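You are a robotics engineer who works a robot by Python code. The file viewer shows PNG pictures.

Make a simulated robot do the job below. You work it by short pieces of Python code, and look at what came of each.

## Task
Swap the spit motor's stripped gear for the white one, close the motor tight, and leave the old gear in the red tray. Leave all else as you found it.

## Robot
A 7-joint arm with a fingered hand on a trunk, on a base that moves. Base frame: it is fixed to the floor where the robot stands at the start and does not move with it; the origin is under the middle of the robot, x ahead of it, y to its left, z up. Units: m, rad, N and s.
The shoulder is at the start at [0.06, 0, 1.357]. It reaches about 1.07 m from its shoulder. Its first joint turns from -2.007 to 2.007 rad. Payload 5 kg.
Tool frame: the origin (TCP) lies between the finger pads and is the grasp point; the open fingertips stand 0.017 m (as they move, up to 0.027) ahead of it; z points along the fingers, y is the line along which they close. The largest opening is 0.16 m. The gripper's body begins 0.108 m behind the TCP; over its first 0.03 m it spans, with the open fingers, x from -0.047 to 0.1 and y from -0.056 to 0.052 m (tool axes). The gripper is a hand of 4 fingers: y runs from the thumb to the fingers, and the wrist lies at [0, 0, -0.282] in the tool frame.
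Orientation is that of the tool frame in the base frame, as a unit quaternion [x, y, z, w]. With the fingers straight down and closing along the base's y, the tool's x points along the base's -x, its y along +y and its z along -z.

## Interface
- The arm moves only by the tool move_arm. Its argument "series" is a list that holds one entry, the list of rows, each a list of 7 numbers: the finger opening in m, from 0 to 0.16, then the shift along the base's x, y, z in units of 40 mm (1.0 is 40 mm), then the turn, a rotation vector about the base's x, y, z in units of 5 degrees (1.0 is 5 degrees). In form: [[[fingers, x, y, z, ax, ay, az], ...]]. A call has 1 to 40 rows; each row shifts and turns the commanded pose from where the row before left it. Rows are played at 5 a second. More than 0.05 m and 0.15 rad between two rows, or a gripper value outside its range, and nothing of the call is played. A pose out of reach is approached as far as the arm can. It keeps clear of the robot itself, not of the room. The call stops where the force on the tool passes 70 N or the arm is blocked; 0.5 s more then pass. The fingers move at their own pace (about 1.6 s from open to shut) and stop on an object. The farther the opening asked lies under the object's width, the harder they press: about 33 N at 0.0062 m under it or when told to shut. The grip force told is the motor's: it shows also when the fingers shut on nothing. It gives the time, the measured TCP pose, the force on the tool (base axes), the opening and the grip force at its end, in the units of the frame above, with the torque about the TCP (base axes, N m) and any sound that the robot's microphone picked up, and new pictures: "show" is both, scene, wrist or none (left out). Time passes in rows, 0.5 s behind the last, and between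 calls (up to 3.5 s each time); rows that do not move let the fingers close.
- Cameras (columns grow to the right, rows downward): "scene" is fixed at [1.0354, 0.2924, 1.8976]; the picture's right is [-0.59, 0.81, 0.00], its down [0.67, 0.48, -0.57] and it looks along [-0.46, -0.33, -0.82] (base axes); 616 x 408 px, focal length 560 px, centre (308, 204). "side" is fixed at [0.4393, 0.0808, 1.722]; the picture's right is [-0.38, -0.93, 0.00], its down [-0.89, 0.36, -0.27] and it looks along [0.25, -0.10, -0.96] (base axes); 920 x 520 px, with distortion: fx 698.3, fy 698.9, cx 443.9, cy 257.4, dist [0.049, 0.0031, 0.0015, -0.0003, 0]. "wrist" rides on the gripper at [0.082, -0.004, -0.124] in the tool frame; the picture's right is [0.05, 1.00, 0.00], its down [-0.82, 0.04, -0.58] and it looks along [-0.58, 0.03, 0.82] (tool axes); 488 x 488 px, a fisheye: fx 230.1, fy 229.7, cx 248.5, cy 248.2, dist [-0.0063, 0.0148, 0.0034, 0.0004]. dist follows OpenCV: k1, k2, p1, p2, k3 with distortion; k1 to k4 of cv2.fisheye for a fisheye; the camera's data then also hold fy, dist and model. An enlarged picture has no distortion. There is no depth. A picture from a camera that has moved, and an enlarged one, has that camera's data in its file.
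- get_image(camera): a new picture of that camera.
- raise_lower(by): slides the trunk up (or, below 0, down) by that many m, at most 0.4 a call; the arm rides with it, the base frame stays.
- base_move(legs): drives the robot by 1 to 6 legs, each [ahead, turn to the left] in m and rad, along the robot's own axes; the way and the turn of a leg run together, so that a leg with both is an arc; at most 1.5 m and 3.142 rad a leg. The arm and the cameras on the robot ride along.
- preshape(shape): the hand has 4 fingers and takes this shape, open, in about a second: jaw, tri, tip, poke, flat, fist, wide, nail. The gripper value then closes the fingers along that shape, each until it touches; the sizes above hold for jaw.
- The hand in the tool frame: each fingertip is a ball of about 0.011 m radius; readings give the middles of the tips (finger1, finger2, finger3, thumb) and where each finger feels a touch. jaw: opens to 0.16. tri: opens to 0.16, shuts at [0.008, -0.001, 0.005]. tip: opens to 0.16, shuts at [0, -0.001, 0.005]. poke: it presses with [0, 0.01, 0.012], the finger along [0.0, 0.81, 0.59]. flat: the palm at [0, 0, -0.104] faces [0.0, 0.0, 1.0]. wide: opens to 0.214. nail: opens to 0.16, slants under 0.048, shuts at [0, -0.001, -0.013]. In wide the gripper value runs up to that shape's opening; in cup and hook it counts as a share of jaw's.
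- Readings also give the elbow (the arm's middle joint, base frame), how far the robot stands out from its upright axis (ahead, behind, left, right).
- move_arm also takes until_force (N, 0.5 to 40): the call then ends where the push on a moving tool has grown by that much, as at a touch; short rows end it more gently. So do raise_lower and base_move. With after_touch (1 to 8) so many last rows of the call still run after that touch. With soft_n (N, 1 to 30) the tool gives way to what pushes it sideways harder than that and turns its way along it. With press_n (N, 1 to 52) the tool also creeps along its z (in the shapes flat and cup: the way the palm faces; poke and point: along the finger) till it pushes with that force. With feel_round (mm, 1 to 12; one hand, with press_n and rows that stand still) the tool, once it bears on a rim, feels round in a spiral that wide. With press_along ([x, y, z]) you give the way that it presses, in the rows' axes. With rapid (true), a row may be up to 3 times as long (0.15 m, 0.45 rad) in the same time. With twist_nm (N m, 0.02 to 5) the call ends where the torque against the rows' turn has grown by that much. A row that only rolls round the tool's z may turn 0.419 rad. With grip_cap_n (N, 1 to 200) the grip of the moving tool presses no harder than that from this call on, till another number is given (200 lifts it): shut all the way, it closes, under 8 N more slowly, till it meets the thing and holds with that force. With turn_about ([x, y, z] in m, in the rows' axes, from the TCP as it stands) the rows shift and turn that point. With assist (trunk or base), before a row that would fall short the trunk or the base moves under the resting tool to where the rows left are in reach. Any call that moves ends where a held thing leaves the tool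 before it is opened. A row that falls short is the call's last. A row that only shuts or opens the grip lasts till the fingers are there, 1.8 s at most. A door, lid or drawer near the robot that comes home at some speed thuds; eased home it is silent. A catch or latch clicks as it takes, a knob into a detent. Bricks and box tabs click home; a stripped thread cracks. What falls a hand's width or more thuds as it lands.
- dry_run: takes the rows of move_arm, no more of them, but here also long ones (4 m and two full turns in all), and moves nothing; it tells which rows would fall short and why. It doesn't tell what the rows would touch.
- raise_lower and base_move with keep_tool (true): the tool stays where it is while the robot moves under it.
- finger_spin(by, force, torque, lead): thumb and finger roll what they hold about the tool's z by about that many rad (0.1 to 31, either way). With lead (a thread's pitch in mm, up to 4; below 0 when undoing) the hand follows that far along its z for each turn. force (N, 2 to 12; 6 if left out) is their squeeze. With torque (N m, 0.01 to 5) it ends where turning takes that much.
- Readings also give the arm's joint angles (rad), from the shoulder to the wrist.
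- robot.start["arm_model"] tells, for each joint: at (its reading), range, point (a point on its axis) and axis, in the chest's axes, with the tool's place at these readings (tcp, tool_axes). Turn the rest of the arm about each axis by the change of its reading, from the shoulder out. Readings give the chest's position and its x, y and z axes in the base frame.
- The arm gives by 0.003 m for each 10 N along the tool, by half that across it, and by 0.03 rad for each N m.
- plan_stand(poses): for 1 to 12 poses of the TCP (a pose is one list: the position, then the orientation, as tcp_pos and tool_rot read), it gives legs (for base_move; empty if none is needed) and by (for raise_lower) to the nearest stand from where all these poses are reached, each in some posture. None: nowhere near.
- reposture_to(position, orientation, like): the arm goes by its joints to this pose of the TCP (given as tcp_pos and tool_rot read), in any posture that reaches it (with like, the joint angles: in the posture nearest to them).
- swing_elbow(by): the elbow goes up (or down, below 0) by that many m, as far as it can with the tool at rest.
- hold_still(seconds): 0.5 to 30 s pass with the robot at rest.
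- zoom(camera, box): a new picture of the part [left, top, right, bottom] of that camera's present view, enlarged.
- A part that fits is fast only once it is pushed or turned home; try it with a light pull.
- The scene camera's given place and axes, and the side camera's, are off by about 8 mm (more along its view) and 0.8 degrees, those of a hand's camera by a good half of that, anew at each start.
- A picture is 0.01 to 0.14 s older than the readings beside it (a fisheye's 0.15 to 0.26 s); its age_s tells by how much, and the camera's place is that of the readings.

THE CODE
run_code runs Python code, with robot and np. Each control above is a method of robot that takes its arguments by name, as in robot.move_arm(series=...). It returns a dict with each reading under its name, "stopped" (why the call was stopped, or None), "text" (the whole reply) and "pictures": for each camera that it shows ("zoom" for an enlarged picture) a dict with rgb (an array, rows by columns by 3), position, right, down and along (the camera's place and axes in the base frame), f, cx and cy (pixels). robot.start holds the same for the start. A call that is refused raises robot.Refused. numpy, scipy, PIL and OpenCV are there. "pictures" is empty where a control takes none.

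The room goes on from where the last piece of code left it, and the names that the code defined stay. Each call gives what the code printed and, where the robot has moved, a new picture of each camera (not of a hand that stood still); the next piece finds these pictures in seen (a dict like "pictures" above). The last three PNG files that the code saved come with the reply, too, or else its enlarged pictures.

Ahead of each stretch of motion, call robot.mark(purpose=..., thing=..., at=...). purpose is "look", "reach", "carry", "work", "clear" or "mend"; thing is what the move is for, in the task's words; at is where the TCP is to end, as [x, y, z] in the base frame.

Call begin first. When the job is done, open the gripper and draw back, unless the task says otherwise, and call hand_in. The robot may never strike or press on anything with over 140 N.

Request:
begin()

```text
The code runs in /workdir/runs/start0.
time: 0.0
tcp_pos: [0.3795, -0.3471, 1.0564]
tool_rot: [-0.001, 1.0, 0.0, 0.0]
ft_force: [0.4, 0.5, 0.3]
moment: [0.01, -0.02, -0.01]
grip_width: 0.16
grasp_force: 0.1
shape: jaw
fingertips: [[0.0296, 0.0898, 0.0065], [-0.0007, 0.0902, 0.0062], [-0.0302, 0.0903, 0.0074], [-0.0002, -0.0914, 0.0036]]
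joint angles: [1.011, 0.585, 0.213, 2.053, -0.389, 0.611, -2.358]
elbow: [0.1985, -0.2025, 1.6595]
trunk travel left (down, up): [-0.966, 0.024]
robot x, y, heading: [0.0009, -0.0028, 0.001]
stands out: [0.446, 0.302, 0.345, 0.455]
chest position: [-0.0008, 0.0005, 1.3575]
chest axes: [[1.0, 0.0, 0.0], [0.0, 1.0, 0.0001], [0.0, -0.0001, 1.0]]
at 0 s; pictures: scene, wrist, side
```

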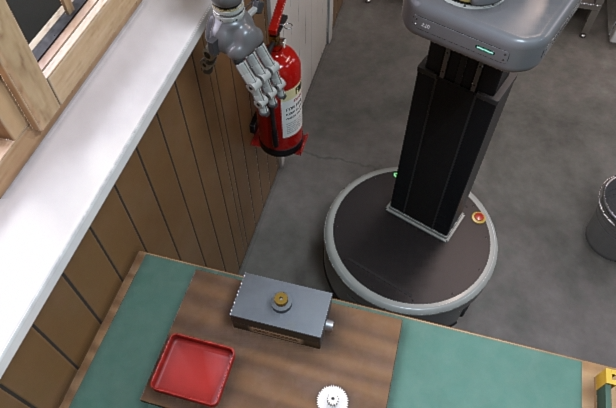

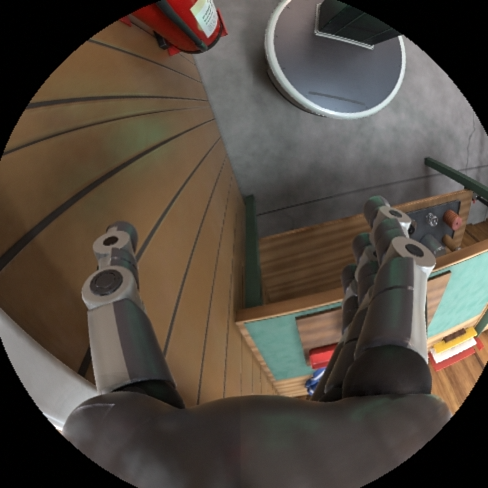

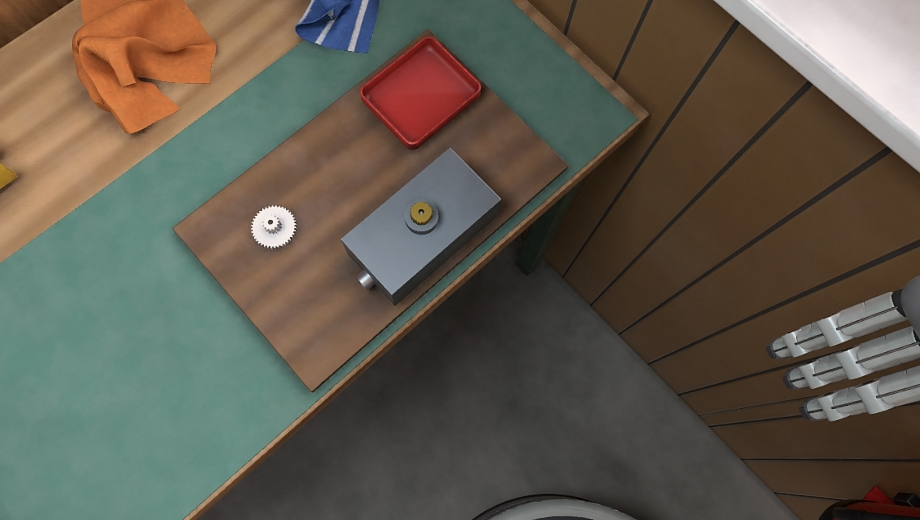

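```python
import numpy as np, cv2, json
from PIL import Image
print(robot.start.keys())
for k,v in robot.start.items():
    if k not in('pictures','text'): print(k,v)
for c,p in robot.start['pictures'].items():
    print(c,{k:v for k,v in p.items() if k!='rgb'})
def save(p,name):
    Image.fromarray(p['rgb']).save(name)
z1=robot.zoom(camera='side',box=[320,130,520,320]); save(z1['pictures']['zoom'],'z1.png')
z2=robot.zoom(camera='scene',box=[215,255,355,365]); save(z2['pictures']['zoom'],'z2.png')
z3=robot.zoom(camera='side',box=[230,185,320,270]); save(z3['pictures']['zoom'],'z3.png')
print(z1['text']); print({k:v for k,v in z1['pictures']['zoom'].items() if k!='rgb'}, z1['pictures']['zoom']['rgb'].shape)
```

```text
dict_keys(['stopped', 'text', 'time', 'tcp_pos', 'tool_rot', 'ft_force', 'moment', 'grip_width', 'grasp_force', 'shape', 'fingertips', 'joint angles', 'elbow', 'trunk travel left (down, up)', 'robot x, y, heading', 'stands out', 'chest position', 'chest axes', 'pictures', 'arm_model'])
stopped None
time 0.0
tcp_pos [0.3795, -0.3471, 1.0564]
tool_rot [-0.001, 1.0, 0.0, 0.0]
ft_force [0.4, 0.5, 0.3]
moment [0.01, -0.02, -0.01]
grip_width 0.16
grasp_force 0.1
shape jaw
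fingertips [[0.0296, 0.0898, 0.0065], [-0.0007, 0.0902, 0.0062], [-0.0302, 0.0903, 0.0074], [-0.0002, -0.0914, 0.0036]]
joint angles [1.011, 0.585, 0.213, 2.053, -0.389, 0.611, -2.358]
elbow [0.1985, -0.2025, 1.6595]
trunk travel left (down, up) [-0.966, 0.024]
robot x, y, heading [0.0009, -0.0028, 0.001]
stands out [0.446, 0.302, 0.345, 0.455]
chest position [-0.0008, 0.0005, 1.3575]
chest axes [[1.0, 0.0, 0.0], [0.0, 1.0, 0.0001], [0.0, -0.0001, 1.0]]
arm_model {'at': [1.00985, 0.58486, 0.21206, 2.05163, -0.38956, 0.61139, -2.35742], 'range': [[-1.95477, 1.95477], [-0.31416, 2.70526], [-2.56563, 2.56563], [0.03491, 2.56563], [-2.86234, 2.86234], [-2.86234, 2.86234], [-3.00197, 3.00197]], 'point': [[0.06, 0.0001, -0.0999], [0.06, 0.0001, 0.0001], [0.094, -0.0542, 0.0968], [0.1977, -0.2036, 0.3013], [0.2704, -0.2679, 0.212], [0.3791, -0.3471, -0.019], [0.3791, -0.3471, -0.089]], 'axis': [[0.0, -0.0001, -1.0], [0.8468, 0.5319, 0.0], [0.2936, -0.4675, 0.8338], [0.7345, 0.6686, 0.1162], [0.4066, -0.2965, -0.8642], [0.6131, 0.6116, -0.5002], [0.0, 0.0, -1.0]], 'slides': [False, False, False, False, False, False, False], 'tcp': [0.3791, -0.3471, -0.3008], 'tool_axes': [[-1.0, 0.0001, 0.0], [0.0001, 1.0, 0.0], [0.0, 0.0, -1.0]]}
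scene {'position': array([1.0354, 0.2924, 1.8976]), 'right': array([-0.5884,  0.8086,  0.    ]), 'down': array([ 0.6663,  0.4849, -0.5665]), 'along': array([-0.458 , -0.3333, -0.8241]), 'f': 560.5, 'cx': 308.0, 'cy': 204.0, 'age_s': 0.094}
wrist {'position': array([ 0.2978, -0.35  ,  1.1802]), 'right': array([-0.0522,  0.9987,  0.0012]), 'down': array([0.816 , 0.0419, 0.5766]), 'along': array([ 0.5757,  0.0311, -0.8171]), 'f': 230.1, 'cx': 248.5, 'cy': 248.2, 'fy': 229.7, 'dist': array([-0.0063,  0.0148,  0.0034,  0.0004]), 'model': 'fisheye', 'age_s': 0.215}
side {'position': array([0.4393, 0.0808, 1.722 ]), 'right': array([-0.3765, -0.9264,  0.    ]), 'down': array([-0.8917,  0.3624, -0.2712]), 'along': array([ 0.2512, -0.1021, -0.9625]), 'f': 698.3, 'cx': 443.9, 'cy': 257.4, 'fy': 698.9, 'dist': array([ 0.049 ,  0.0031,  0.0015, -0.0003,  0.    ]), 'model': 'radial', 'age_s': 0.091}
2.73 times; it has an f, cx and cy of its own
{'position': array([0.4393, 0.0808, 1.722 ]), 'right': array([-0.3765, -0.9264,  0.    ]), 'down': array([-0.8917,  0.3624, -0.2712]), 'along': array([ 0.2512, -0.1021, -0.9625]), 'f': 1905.2, 'cx': 524.9, 'cy': 346.9, 'age_s': 0.091} (518, 920, 3)
at 0 s; pictures: z1.png, z2.png, z3.png
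```

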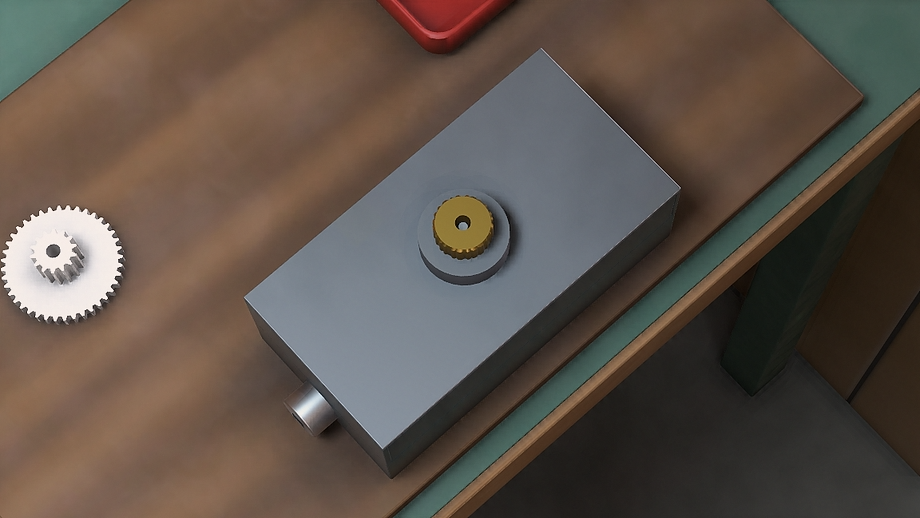

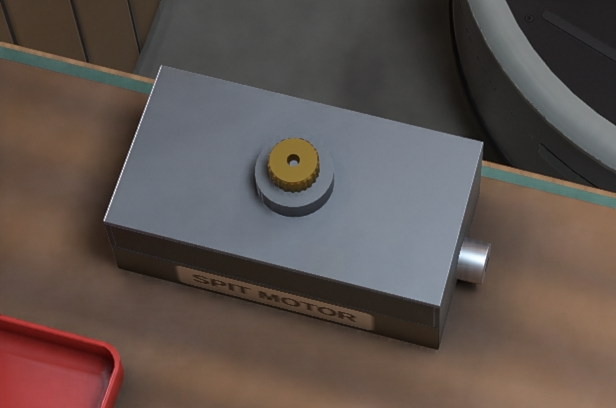

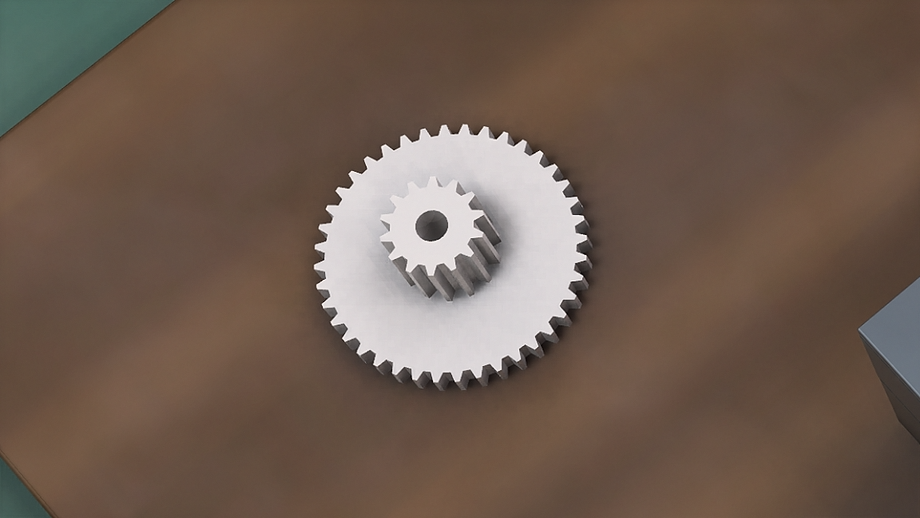

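```python
Z={}
def zoom(cam,box,name):
    r=robot.zoom(camera=cam,box=box); p=r['pictures']['zoom']; Z[name]=p; save(p,name+'.png'); print(name,r['text'].split('\n')[0],p['f'],p['cx'],p['cy']); return p
Z['z1']=z1['pictures']['zoom'];Z['z2']=z2['pictures']['zoom'];Z['z3']=z3['pictures']['zoom']
def ray(p,u,v):
    if p.get('model')=='fisheye':
        K=np.array([[p['f'],0,p['cx']],[0,p['fy'],p['cy']],[0,0,1.]])
        x,y=cv2.fisheye.undistortPoints(np.array([[[u,v]]],float),K,np.array(p['dist'],float))[0,0]
    elif p.get('model')=='radial':
        K=np.array([[p['f'],0,p['cx']],[0,p['fy'],p['cy']],[0,0,1.]])
        x,y=cv2.undistortPoints(np.array([[[u,v]]],float),K,np.array(p['dist'],float))[0,0]
    else:
        x=(u-p['cx'])/p['f']; y=(v-p['cy'])/p['f']
    d=np.array(p['along'])+x*np.array(p['right'])+y*np.array(p['down'])
    return np.array(p['position'],float),d/np.linalg.norm(d)
def tri(*obs):
    A=np.zeros((3,3));b=np.zeros(3);R=[]
    for p,u,v in obs:
        o,d=ray(p,u,v);M=np.eye(3)-np.outer(d,d);A+=M;b+=M@o;R.append((o,M))
    X=np.linalg.solve(A,b)
    return X,[np.linalg.norm(M@(X-o)) for o,M in R]
def onz(p,u,v,z):
    o,d=ray(p,u,v);return o+d*(z-o[2])/d[2]
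def proj(p,X):
    D=np.array(X)-p['position']; c=np.array([D@p['right'],D@p['down'],D@p['along']])
    if p.get('model')=='fisheye':
        K=np.array([[p['f'],0,p['cx']],[0,p['fy'],p['cy']],[0,0,1.]])
        return cv2.fisheye.projectPoints(c.reshape(1,1,3),np.zeros(3),np.zeros(3),K,np.array(p['dist'],float))[0][0,0]
    if p.get('model')=='radial':
        K=np.array([[p['f'],0,p['cx']],[0,p['fy'],p['cy']],[0,0,1.]])
        return cv2.projectPoints(c.reshape(1,1,3),np.zeros(3),np.zeros(3),K,np.array(p['dist'],float))[0][0,0]
    return np.array([p['cx']+p['f']*c[0]/c[2],p['cy']+p['f']*c[1]/c[2]])
np.set_printoptions(precision=4,suppress=True)
zoom('side',[375,175,467,255],'a1')
zoom('scene',[245,275,317,325],'a2')
zoom('scene',[295,365,370,408],'a3')
```

```text
a1 6.47 times; it has an f, cx and cy of its own 4519.9 608.0 532.7
a2 8.16 times; it has an f, cx and cy of its own 4573.6 528.3 -579.4
a3 8.21 times; it has an f, cx and cy of its own 4603.5 106.8 -1267.5
at 0 s; pictures: a1.png, a2.png, a3.png
```

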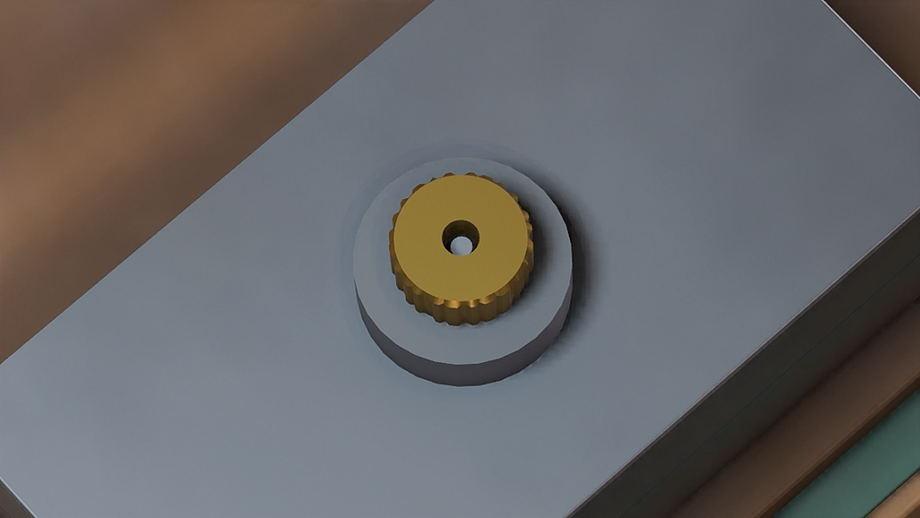

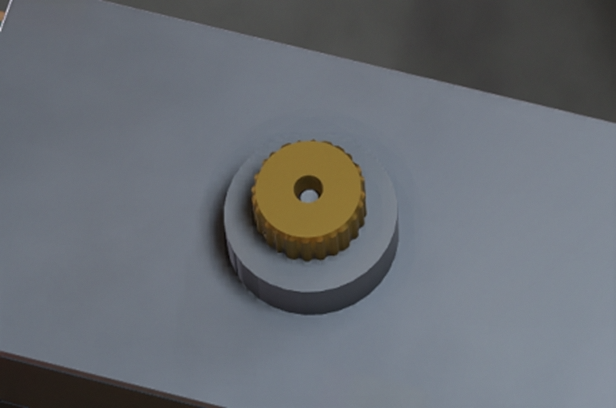

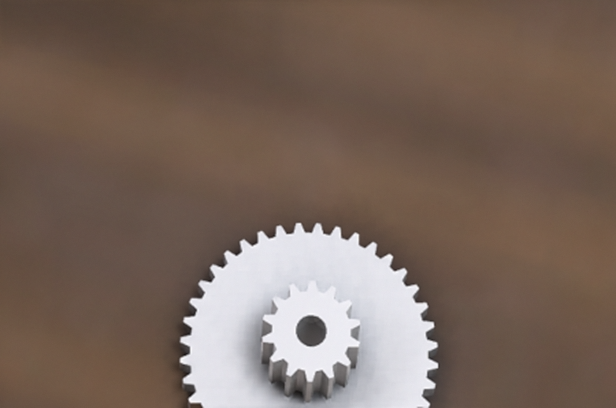

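```python
z1,z2,z3,a1,a2,a3=[Z[k] for k in 'z1 z2 z3 a1 a2 a3'.split()]
S=robot.start['pictures']
for n,o in dict(A=[(z1,542,48),(z2,104,221)],B=[(z1,681,187),(z2,162,66)],C=[(z1,384,448),(z2,483,142)],D=[(z1,245,298),(z2,441,306)],
  nut=[(a1,461,237),(a2,308,188.5)],stud=[(a1,461.5,246),(a2,309.5,197.5)],gear=[(z3,432,225),(a3,311,330.5)],
  tableC=[(S['side'],648,116),(S['scene'],140,251)], boardB=[(S['side'],567,168),(S['scene'],197,270)], boardC=[(S['side'],313,391),(S['scene'],402,320)],boardA=[(S['side'],429,31),(S['scene'],141,400)]).items():
    print(n,*tri(*o))
zoom('side',[340,20,520,160],'b1')
zoom('scene',[130,320,260,408],'b2')
zoom('side',[330,220,420,315],'b3')
```

```text
A [ 0.779  -0.0692  0.9197] [np.float64(0.004183012907836548), np.float64(0.004183012907836395)]
B [ 0.6937 -0.1021  0.917 ] [np.float64(0.004443495884231269), np.float64(0.004443495884231068)]
C [0.6312 0.0629 0.9226] [np.float64(0.006558514936578327), np.float64(0.0065585149365784004)]
D [0.7163 0.0959 0.9246] [np.float64(0.005880816683019483), np.float64(0.005880816683019561)]
nut [ 0.7054 -0.003   0.9466] [np.float64(0.005510015391263811), np.float64(0.005510015391263871)]
stud [ 0.7053 -0.0029  0.9419] [np.float64(0.005478803740728658), np.float64(0.005478803740728683)]
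gear [0.7835 0.1706 0.889 ] [np.float64(0.00614883760464651), np.float64(0.006148837604646537)]
tableC [ 0.7576 -0.3616  0.8259] [np.float64(0.0033562785735358346), np.float64(0.0033562785735359976)]
boardB [ 0.7237 -0.2187  0.8439] [np.float64(0.004650618137117225), np.float64(0.004650618137117338)]
boardC [0.571  0.1923 0.8609] [np.float64(0.007718332358790485), np.float64(0.0077183323587903955)]
boardA [ 0.9841 -0.1195  0.8519] [np.float64(0.0020010191256207045), np.float64(0.002001019125620672)]
b1 3.72 times; it has an f, cx and cy of its own 2599.5 511.4 879.1
b2 4.64 times; it has an f, cx and cy of its own 2598.6 831.9 -537.8
b3 5.45 times; it has an f, cx and cy of its own 3808.7 835.2 203.7
at 0 s; pictures: b1.png, b2.png, b3.png
```

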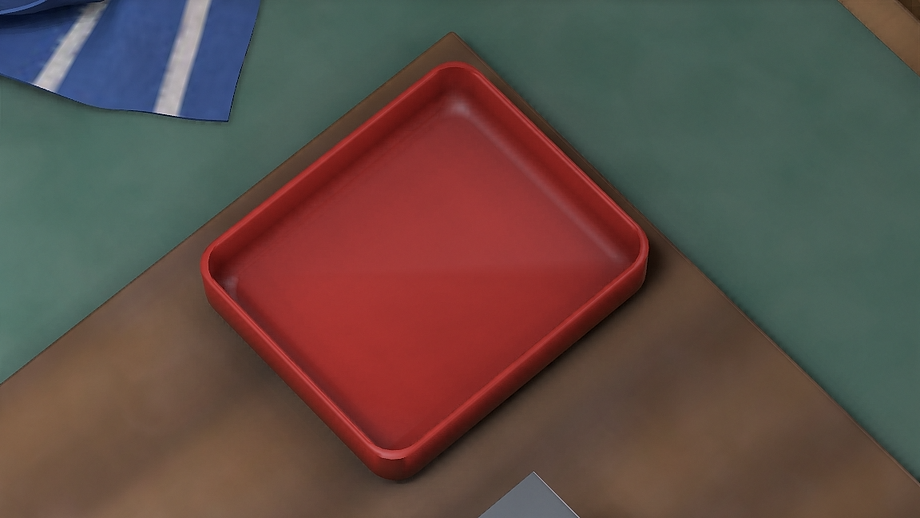

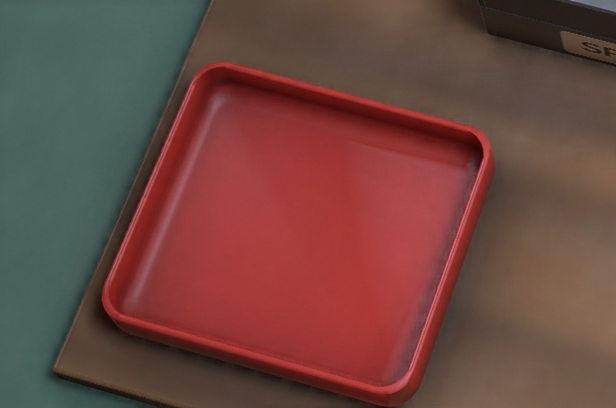

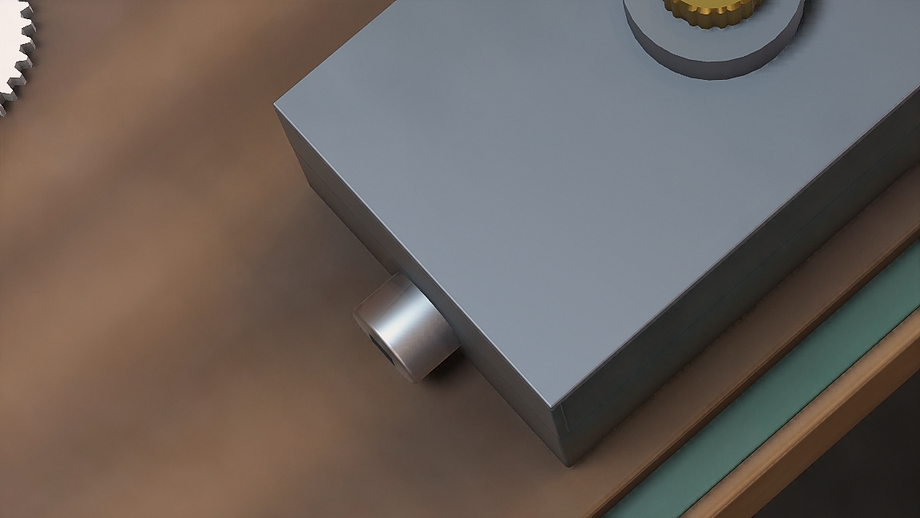

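```python
b1,b2,b3=Z['b1'],Z['b2'],Z['b3']
for n,o in dict(t1=[(b1,456,63),(b2,104,305)],t2=[(b1,647,243),(b2,212,65)],t3=[(b1,392,459),(b2,487,138)],t4=[(b1,202,266),(b2,402,396)],bA=[(b1,452,32),(b2,54,370)]).items():
    print(n,*tri(*o))
print(onz(S['side'],174,230,0.857))
q=[0,1,0,0]
for poses in ([[.705,0,.94]+q,[.705,0,1.05]+q,[.783,.17,.88]+q],[[.705,0,.94]+q,[.705,0,1.05]+q,[.783,.17,.88]+q,[.88,-.08,.89]+q,[.88,-.08,.98]+q]):
    r=robot.plan_stand(poses=poses); print(r['text'])
def rows_to(dp,drot=(0,0,0),g=0.16):
    return [g]+list(np.array(dp)/0.04)+list(np.degrees(drot)/5)
p0=np.array(robot.start['tcp_pos'])
for t in ([.705,0,.94],[.783,.17,.88],[.87,-.08,.89],[.80,0.05,.88]):
    print(t,robot.dry_run(series=[[rows_to(np.array(t)-p0)]])['text'])
```

```text
t1 [ 0.9571 -0.1101  0.8817] [np.float64(0.0031005157066744055), np.float64(0.003100515706674367)]
t2 [ 0.8617 -0.1453  0.8819] [np.float64(0.0019485797539537469), np.float64(0.0019485797539536632)]
t3 [ 0.8183 -0.0317  0.882 ] [np.float64(0.004674894953744659), np.float64(0.004674894953744543)]
t4 [0.9147 0.0056 0.8805] [np.float64(0.002974925064819843), np.float64(0.0029749250648198108)]
bA [ 0.9849 -0.1184  0.8571] [np.float64(0.002348463477804933), np.float64(0.0023484634778049352)]
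[0.8305 0.2981 0.857 ]
legs: [[0.15, 0.0]]
by: 0.0
legs: [[0.225, 0.0]]
by: 0.0
[0.705, 0, 0.94] every row is in reach
fingertips at the last pose, as now bent (base frame): [[0.675, 0.09, 0.933], [0.705, 0.09, 0.933], [0.735, 0.09, 0.933], [0.705, -0.092, 0.936]]
[0.783, 0.17, 0.88] every row is in reach
fingertips at the last pose, as now bent (base frame): [[0.753, 0.26, 0.873], [0.783, 0.26, 0.873], [0.813, 0.26, 0.873], [0.783, 0.078, 0.876]]
[0.87, -0.08, 0.89] would fall short: row 1 (row 1: the arm is stretched; short by 0.06 m and 0.0 rad; no clear posture reaches the last pose from here; it does with the base 0.1 m ahead and 0.0 to the left and the trunk moved by -0.15; it does with the tool turned by [0.0, -0.524, 0.0] rad about the base axes; with assist the robot looks for a place from which the rows are in reach)
fingertips at the last pose, as now bent (base frame): [[0.84, 0.01, 0.883], [0.87, 0.01, 0.883], [0.9, 0.01, 0.883], [0.87, -0.172, 0.886]]
[0.8, 0.05, 0.88] every row is in reach
fingertips at the last pose, as now bent (base frame): [[0.77, 0.14, 0.873], [0.8, 0.14, 0.873], [0.83, 0.14, 0.873], [0.8, -0.042, 0.876]]
at 0 s; pictures: scene, wrist, side
```

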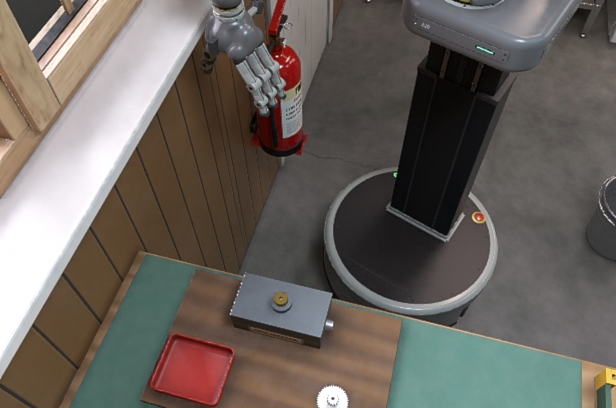

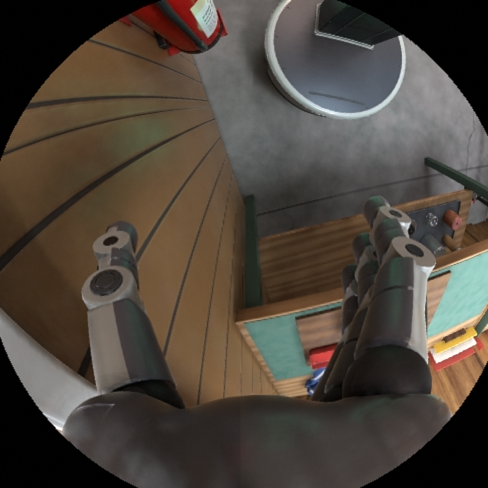

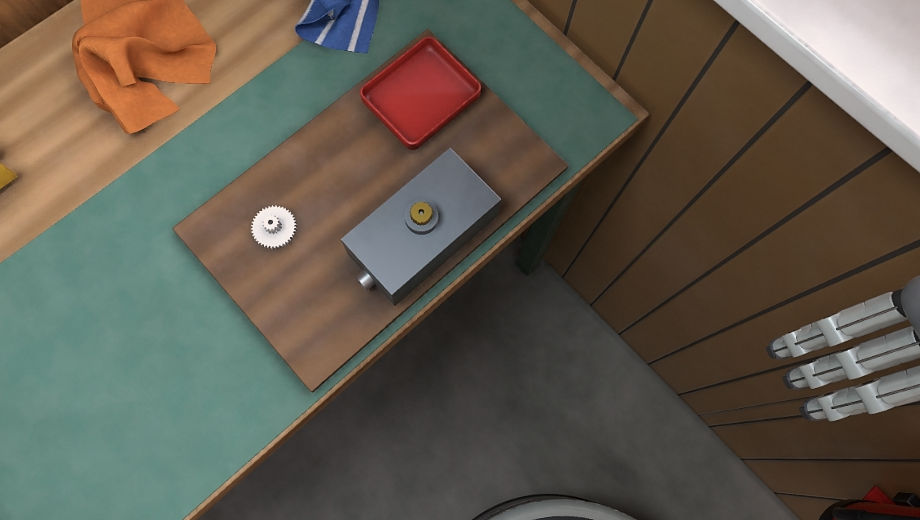

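```python
from scipy.spatial.transform import Rotation as Rot
LOG=[]
st=dict(robot.start)
def show(r,keys=('stopped','time','tcp_pos','tool_rot','ft_force','moment','grip_width','grasp_force','fingertips')):
    print(r['text'])
def upd(r):
    global st
    st=r; LOG.append({k:v for k,v in r.items() if k!='pictures'}); return r
def Rdown(yaw_deg):
    return Rot.from_euler('z',yaw_deg,degrees=True)*Rot.from_quat([0,1,0,0])
def P(): return np.array(st['tcp_pos'])
def Rn(): return Rot.from_quat(st['tool_rot'])
def path_rows(pts,R1=None,g0=None,g1=None,vmax=0.035,wmax=0.12,p0=None,R0=None,nmin=2,blend=0.03):
    p0=P() if p0 is None else np.array(p0); R0=Rn() if R0 is None else R0
    pts=[p0]+[np.array(p,float) for p in pts]
    # round the corners
    poly=[pts[0]]
    for i in range(1,len(pts)-1):
        a,b,c=pts[i-1],pts[i],pts[i+1]
        da=min(blend,np.linalg.norm(a-b)/2);dc=min(blend,np.linalg.norm(c-b)/2)
        A=b+(a-b)/np.linalg.norm(a-b)*da;C=b+(c-b)/np.linalg.norm(c-b)*dc
        for t in np.linspace(0,1,9): poly.append((1-t)**2*A+2*t*(1-t)*b+t*t*C)
    poly.append(pts[-1]);poly=np.array(poly)
    s=np.r_[0,np.cumsum(np.linalg.norm(np.diff(poly,axis=0),axis=1))];L=s[-1]
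    rv=np.zeros(3) if R1 is None else (R1*R0.inv()).as_rotvec()
    n=int(max(nmin,np.ceil(1.5*L/vmax),np.ceil(1.5*np.linalg.norm(rv)/wmax)))
    t=np.linspace(0,1,n+1);e=3*t**2-2*t**3
    Q=np.array([np.interp(e*L,s,poly[:,k]) for k in range(3)]).T if L>0 else np.tile(p0,(n+1,1))
    g0=g1 if g0 is None else g0
    return [[float(g0+(g1-g0)*e[i+1])]+list((Q[i+1]-Q[i])/0.04)+list(np.degrees(rv*(e[i+1]-e[i]))/5) for i in range(n)]
def mv(rows,quiet=False,**kw):
    rows=[[float(x) for x in r] for r in rows]
    r=upd(robot.move_arm(series=[rows],**kw))
    if not quiet: print(r['text'])
    return r
W={}
def snap(name,cam='wrist',box=None):
    r=robot.get_image(camera=cam) if box is None else robot.zoom(camera=cam,box=[float(b) for b in box])
    p=dict(r['pictures'][cam if box is None else 'zoom']); p['cam']=cam; p['tcp']=P(); p['rot']=Rn(); W[name]=p; save(p,name+'.png'); return p
W['w0']=dict(S['wrist'],cam='wrist',tcp=P(),rot=Rn())
robot.mark(purpose='reach',thing="spit motor's nut",at=[0.705,-0.003,1.04])
r=upd(robot.preshape(shape='tip')); print(r['text'])
rows=path_rows([[0.523,-0.003,1.04]],Rdown(21),g0=0.16,g1=0.05)
print(robot.dry_run(series=[rows])['text'])
r=mv(rows)
snap('w1')
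```

```text
time: 0.9
tcp_pos: [0.3795, -0.3471, 1.0565]
tool_rot: [-0.001, 1.0, 0.0, 0.0]
ft_force: [-0.9, -0.9, -0.5]
moment: [0.01, -0.05, 0.01]
grip_width: 0.16
grasp_force: 0.1
shape: tip
fingertips: [[0.0299, 0.1237, -0.0139], [-0.0007, 0.0902, 0.0062], [-0.0308, 0.1222, -0.0143], [-0.0006, -0.0931, 0.0046]]
joint angles: [1.011, 0.585, 0.213, 2.051, -0.389, 0.611, -2.358]
elbow: [0.1985, -0.2025, 1.6595]
trunk travel left (down, up): [-0.966, 0.024]
robot x, y, heading: [0.0009, -0.0028, 0.001]
stands out: [0.446, 0.302, 0.345, 0.456]
chest position: [-0.0007, 0.0005, 1.3575]
chest axes: [[1.0, 0.0, 0.0], [0.0, 1.0, 0.0001], [0.0, -0.0001, 1.0]]
every row is in reach
fingertips at the last pose, as now bent (base frame): [[0.451, 0.101, 1.054], [0.491, 0.081, 1.033], [0.507, 0.123, 1.054], [0.556, -0.09, 1.036]]
time: 4.6
tcp_pos: [0.5234, -0.0035, 1.0391]
tool_rot: [-0.179, 0.984, 0.001, -0.002]
ft_force: [0.2, 0.3, 0.5]
moment: [-0.02, 0.03, 0.02]
grip_width: 0.0421
grasp_force: 0.1
shape: tip
fingertips: [[0.0302, 0.1188, -0.0095], [-0.0004, 0.0268, 0.0049], [-0.0304, 0.1191, -0.0079], [0.0001, -0.032, 0.0034]]
joint angles: [0.253, 0.62, 0.283, 2.072, -0.49, 0.576, -1.792]
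elbow: [0.309, -0.0518, 1.6513]
joints allow a turn about the tool's z of: [6.283, -1.571]
trunk travel left (down, up): [-0.966, 0.024]
robot x, y, heading: [0.0009, -0.0028, 0.001]
stands out: [0.585, 0.302, 0.345, 0.345]
chest position: [-0.0008, 0.0005, 1.3575]
chest axes: [[1.0, 0.0, 0.0], [0.0, 1.0, 0.0001], [0.0, -0.0001, 1.0]]
at 5 s; pictures: scene, wrist, side, w1.png
```

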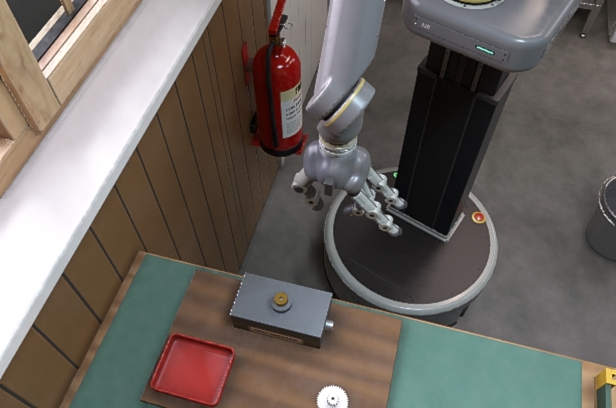

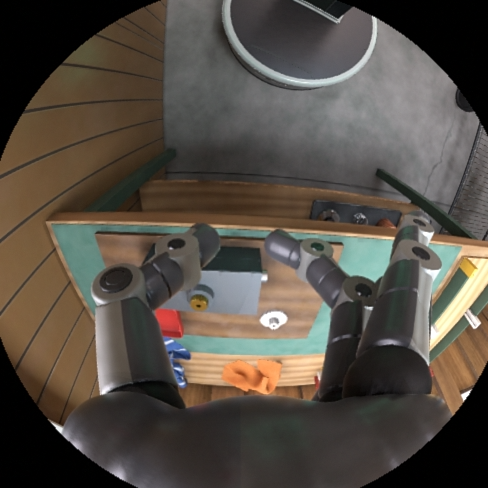

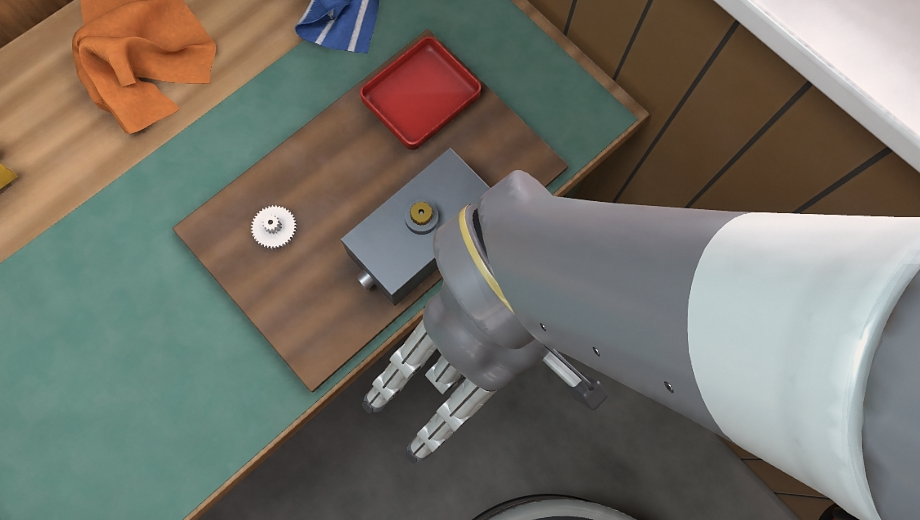

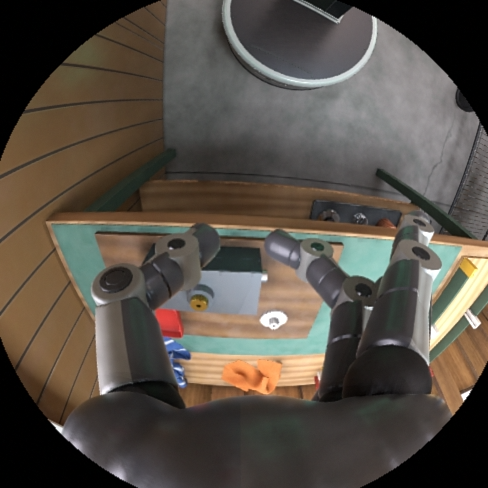

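```python
p=snap('w1a',box=[150,230,300,345]); print({k:v for k,v in p.items() if k!='rgb'})
p=snap('w1b',box=[240,220,360,350]); print({k:v for k,v in p.items() if k!='rgb'})
p=snap('w1c',box=[30,200,170,340]); print({k:v for k,v in p.items() if k!='rgb'})
print({k:v for k,v in W['w1'].items() if k!='rgb'})
```

```text
{'position': array([ 0.4498, -0.0364,  1.1636]), 'right': array([-0.4009,  0.9162,  0.0027]), 'down': array([0.7499, 0.3265, 0.5754]), 'along': array([ 0.5262,  0.2326, -0.8179]), 'f': 667.1, 'cx': 325.8, 'cy': 111.8, 'age_s': 0.207, 'cam': 'wrist', 'tcp': array([ 0.5234, -0.0035,  1.0391]), 'rot': Rotation.from_matrix(array([[-0.9359, -0.3522, -0.0043],
                            [-0.3522,  0.9359,  0.0013],
                            [ 0.0036,  0.0027, -1.    ]]))}
{'position': array([ 0.4498, -0.0364,  1.1636]), 'right': array([-0.4009,  0.9162,  0.0027]), 'down': array([0.7499, 0.3265, 0.5754]), 'along': array([ 0.5262,  0.2326, -0.8179]), 'f': 746.2, 'cx': 46.5, 'cy': 99.8, 'age_s': 0.207, 'cam': 'wrist', 'tcp': array([ 0.5234, -0.0035,  1.0391]), 'rot': Rotation.from_matrix(array([[-0.9359, -0.3522, -0.0043],
                            [-0.3522,  0.9359,  0.0013],
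                            [ 0.0036,  0.0027, -1.    ]]))}
{'position': array([ 0.4498, -0.0364,  1.1636]), 'right': array([-0.4009,  0.9162,  0.0027]), 'down': array([0.7499, 0.3265, 0.5754]), 'along': array([ 0.5262,  0.2326, -0.8179]), 'f': 430.7, 'cx': 641.3, 'cy': 175.6, 'age_s': 0.207, 'cam': 'wrist', 'tcp': array([ 0.5234, -0.0035,  1.0391]), 'rot': Rotation.from_matrix(array([[-0.9359, -0.3522, -0.0043],
                            [-0.3522,  0.9359,  0.0013],
                            [ 0.0036,  0.0027, -1.    ]]))}
{'position': array([ 0.4498, -0.0364,  1.1636]), 'right': array([-0.4009,  0.9162,  0.0027]), 'down': array([0.7499, 0.3265, 0.5754]), 'along': array([ 0.5262,  0.2326, -0.8179]), 'f': 230.1, 'cx': 248.5, 'cy': 248.2, 'fy': 229.7, 'dist': array([-0.0063,  0.0148,  0.0034,  0.0004]), 'model': 'fisheye', 'age_s': 0.207, 'cam': 'wrist', 'tcp': array([ 0.5234, -0.0035,  1.0391]), 'rot': Rotation.from_matrix(array([[-0.9359, -0.3522, -0.0043],
                            [-0.3522,  0.9359,  0.0013],
                            [ 0.0036,  0.0027, -1.    ]]))}
at 5 s; pictures: w1a.png, w1b.png, w1c.png
```

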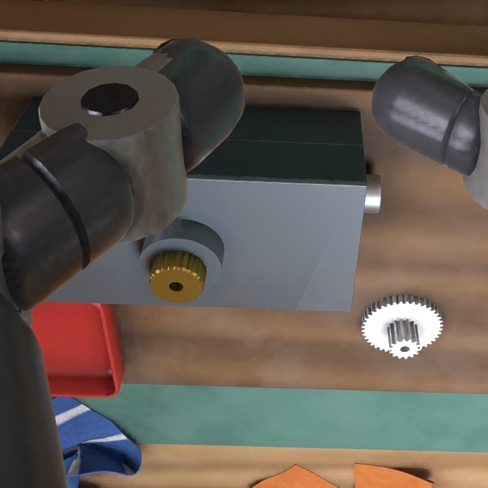

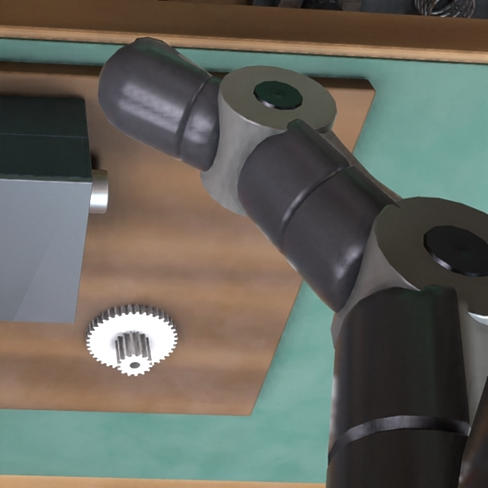

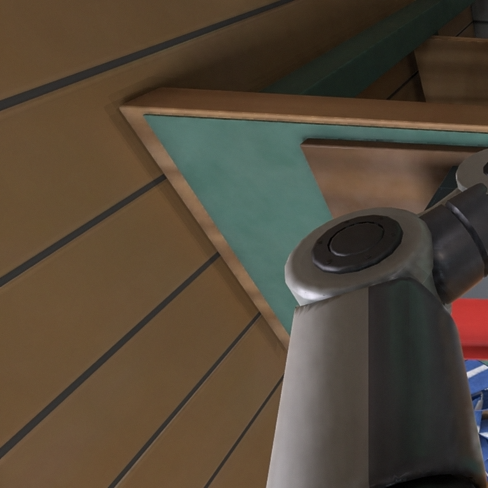

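```python
snap('w1n',box=[165,270,235,340]);snap('w1g',box=[235,280,305,350])
robot.mark(purpose='reach',thing="spit motor's nut",at=[0.703,-0.003,1.04])
r=upd(robot.base_move(legs=[[0.18,0.0]])); print(r['text'])
snap('w2')
```

```text
time: 6.5
tcp_pos: [0.7025, -0.0028, 1.0396]
tool_rot: [-0.179, 0.984, 0.001, -0.002]
ft_force: [-0.8, 1.1, 0.6]
moment: [-0.01, 0.0, -0.01]
grip_width: 0.0505
grasp_force: 0.1
shape: tip
fingertips: [[0.0299, 0.1245, -0.0152], [0.0006, 0.0369, 0.0061], [-0.0304, 0.1201, -0.0098], [0.0002, -0.0368, 0.0043]]
joint angles: [0.255, 0.62, 0.284, 2.072, -0.49, 0.578, -1.794]
elbow: [0.4946, -0.0537, 1.6504]
trunk travel left (down, up): [-0.966, 0.024]
robot x, y, heading: [0.1792, -0.0016, -0.0]
stands out: [0.586, 0.302, 0.345, 0.345]
chest position: [0.1813, 0.0007, 1.356]
chest axes: [[1.0, 0.0, -0.0006], [0.0, 1.0, 0.0], [0.0006, 0.0, 1.0]]
at 6 s; pictures: scene, wrist, side, w1n.png, w1g.png, w2.png
```

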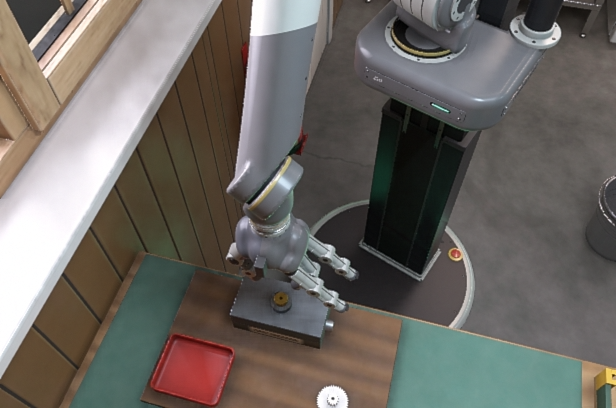

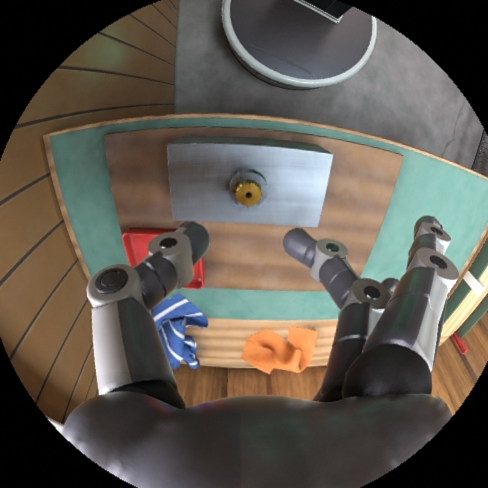

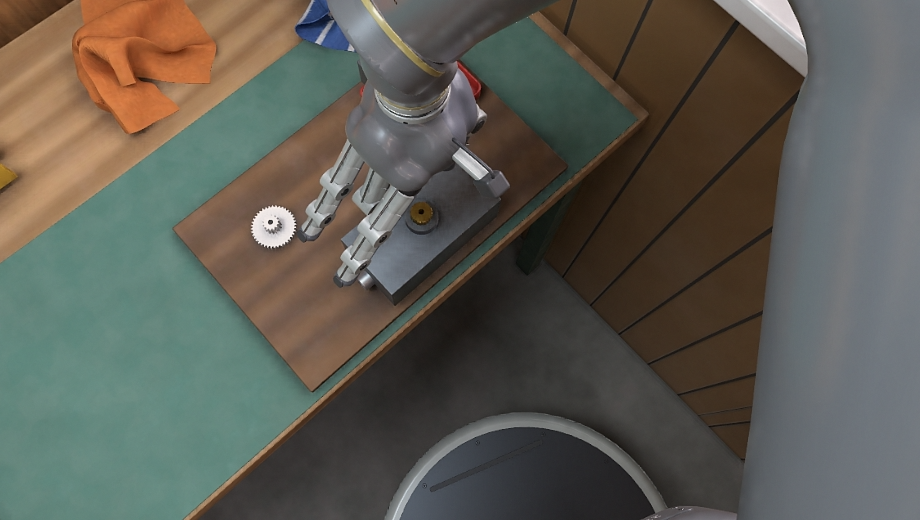

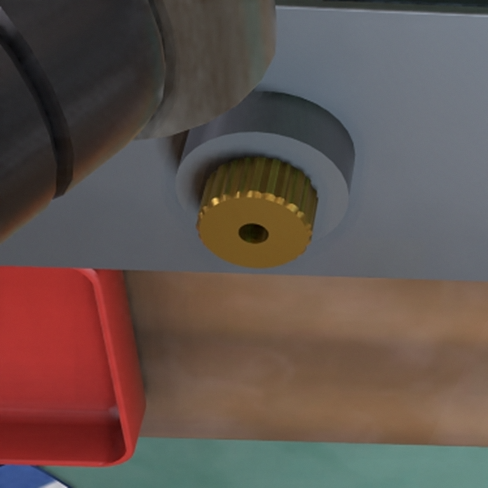

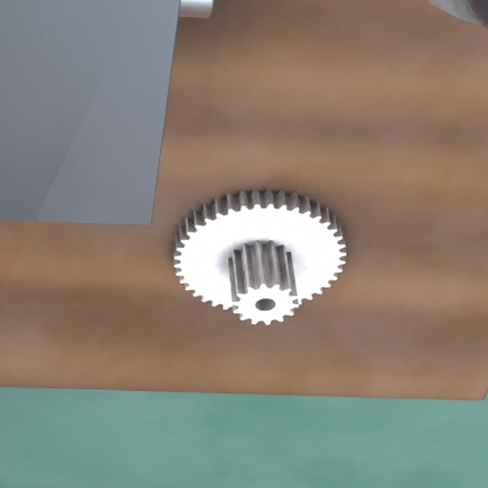

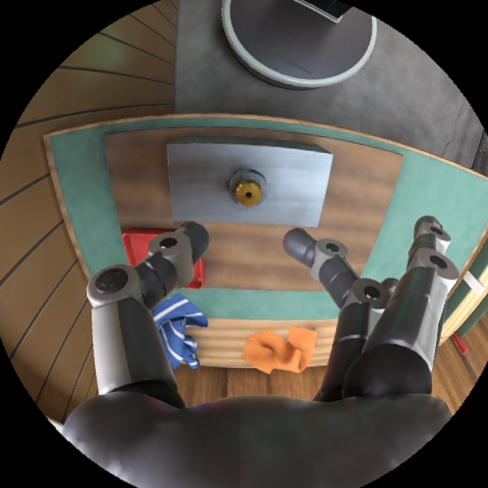

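```python
snap('w2a',box=[155,100,345,290]);snap('w2n',box=[213,155,283,225]);snap('w2b',box=[30,100,170,240])
```

```text
at 6 s; pictures: w2a.png, w2n.png, w2b.png
```

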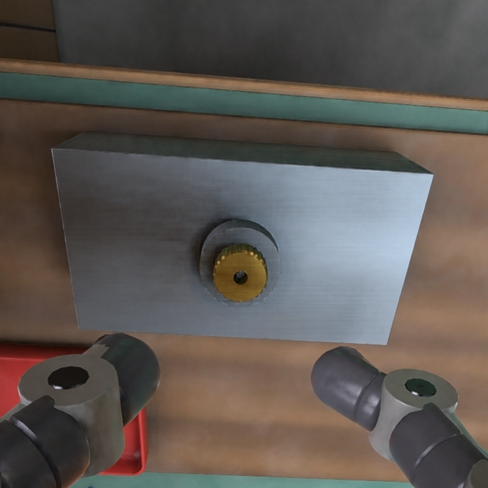

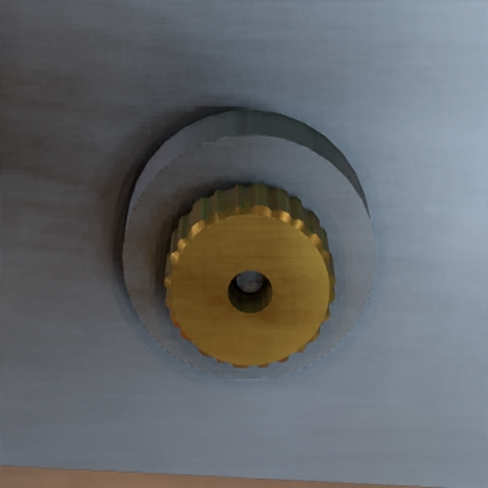

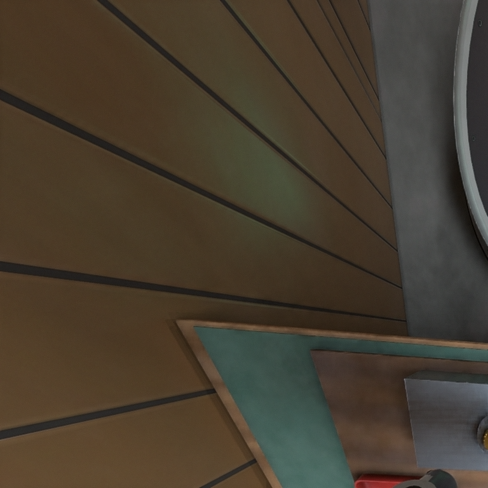

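```python
snap('w2c',box=[310,110,430,230]);snap('s_c1','side',box=[520,80,680,200]);snap('s_c2','side',box=[150,210,400,410])
```

```text
at 6 s; pictures: w2c.png, s_c1.png, s_c2.png
```

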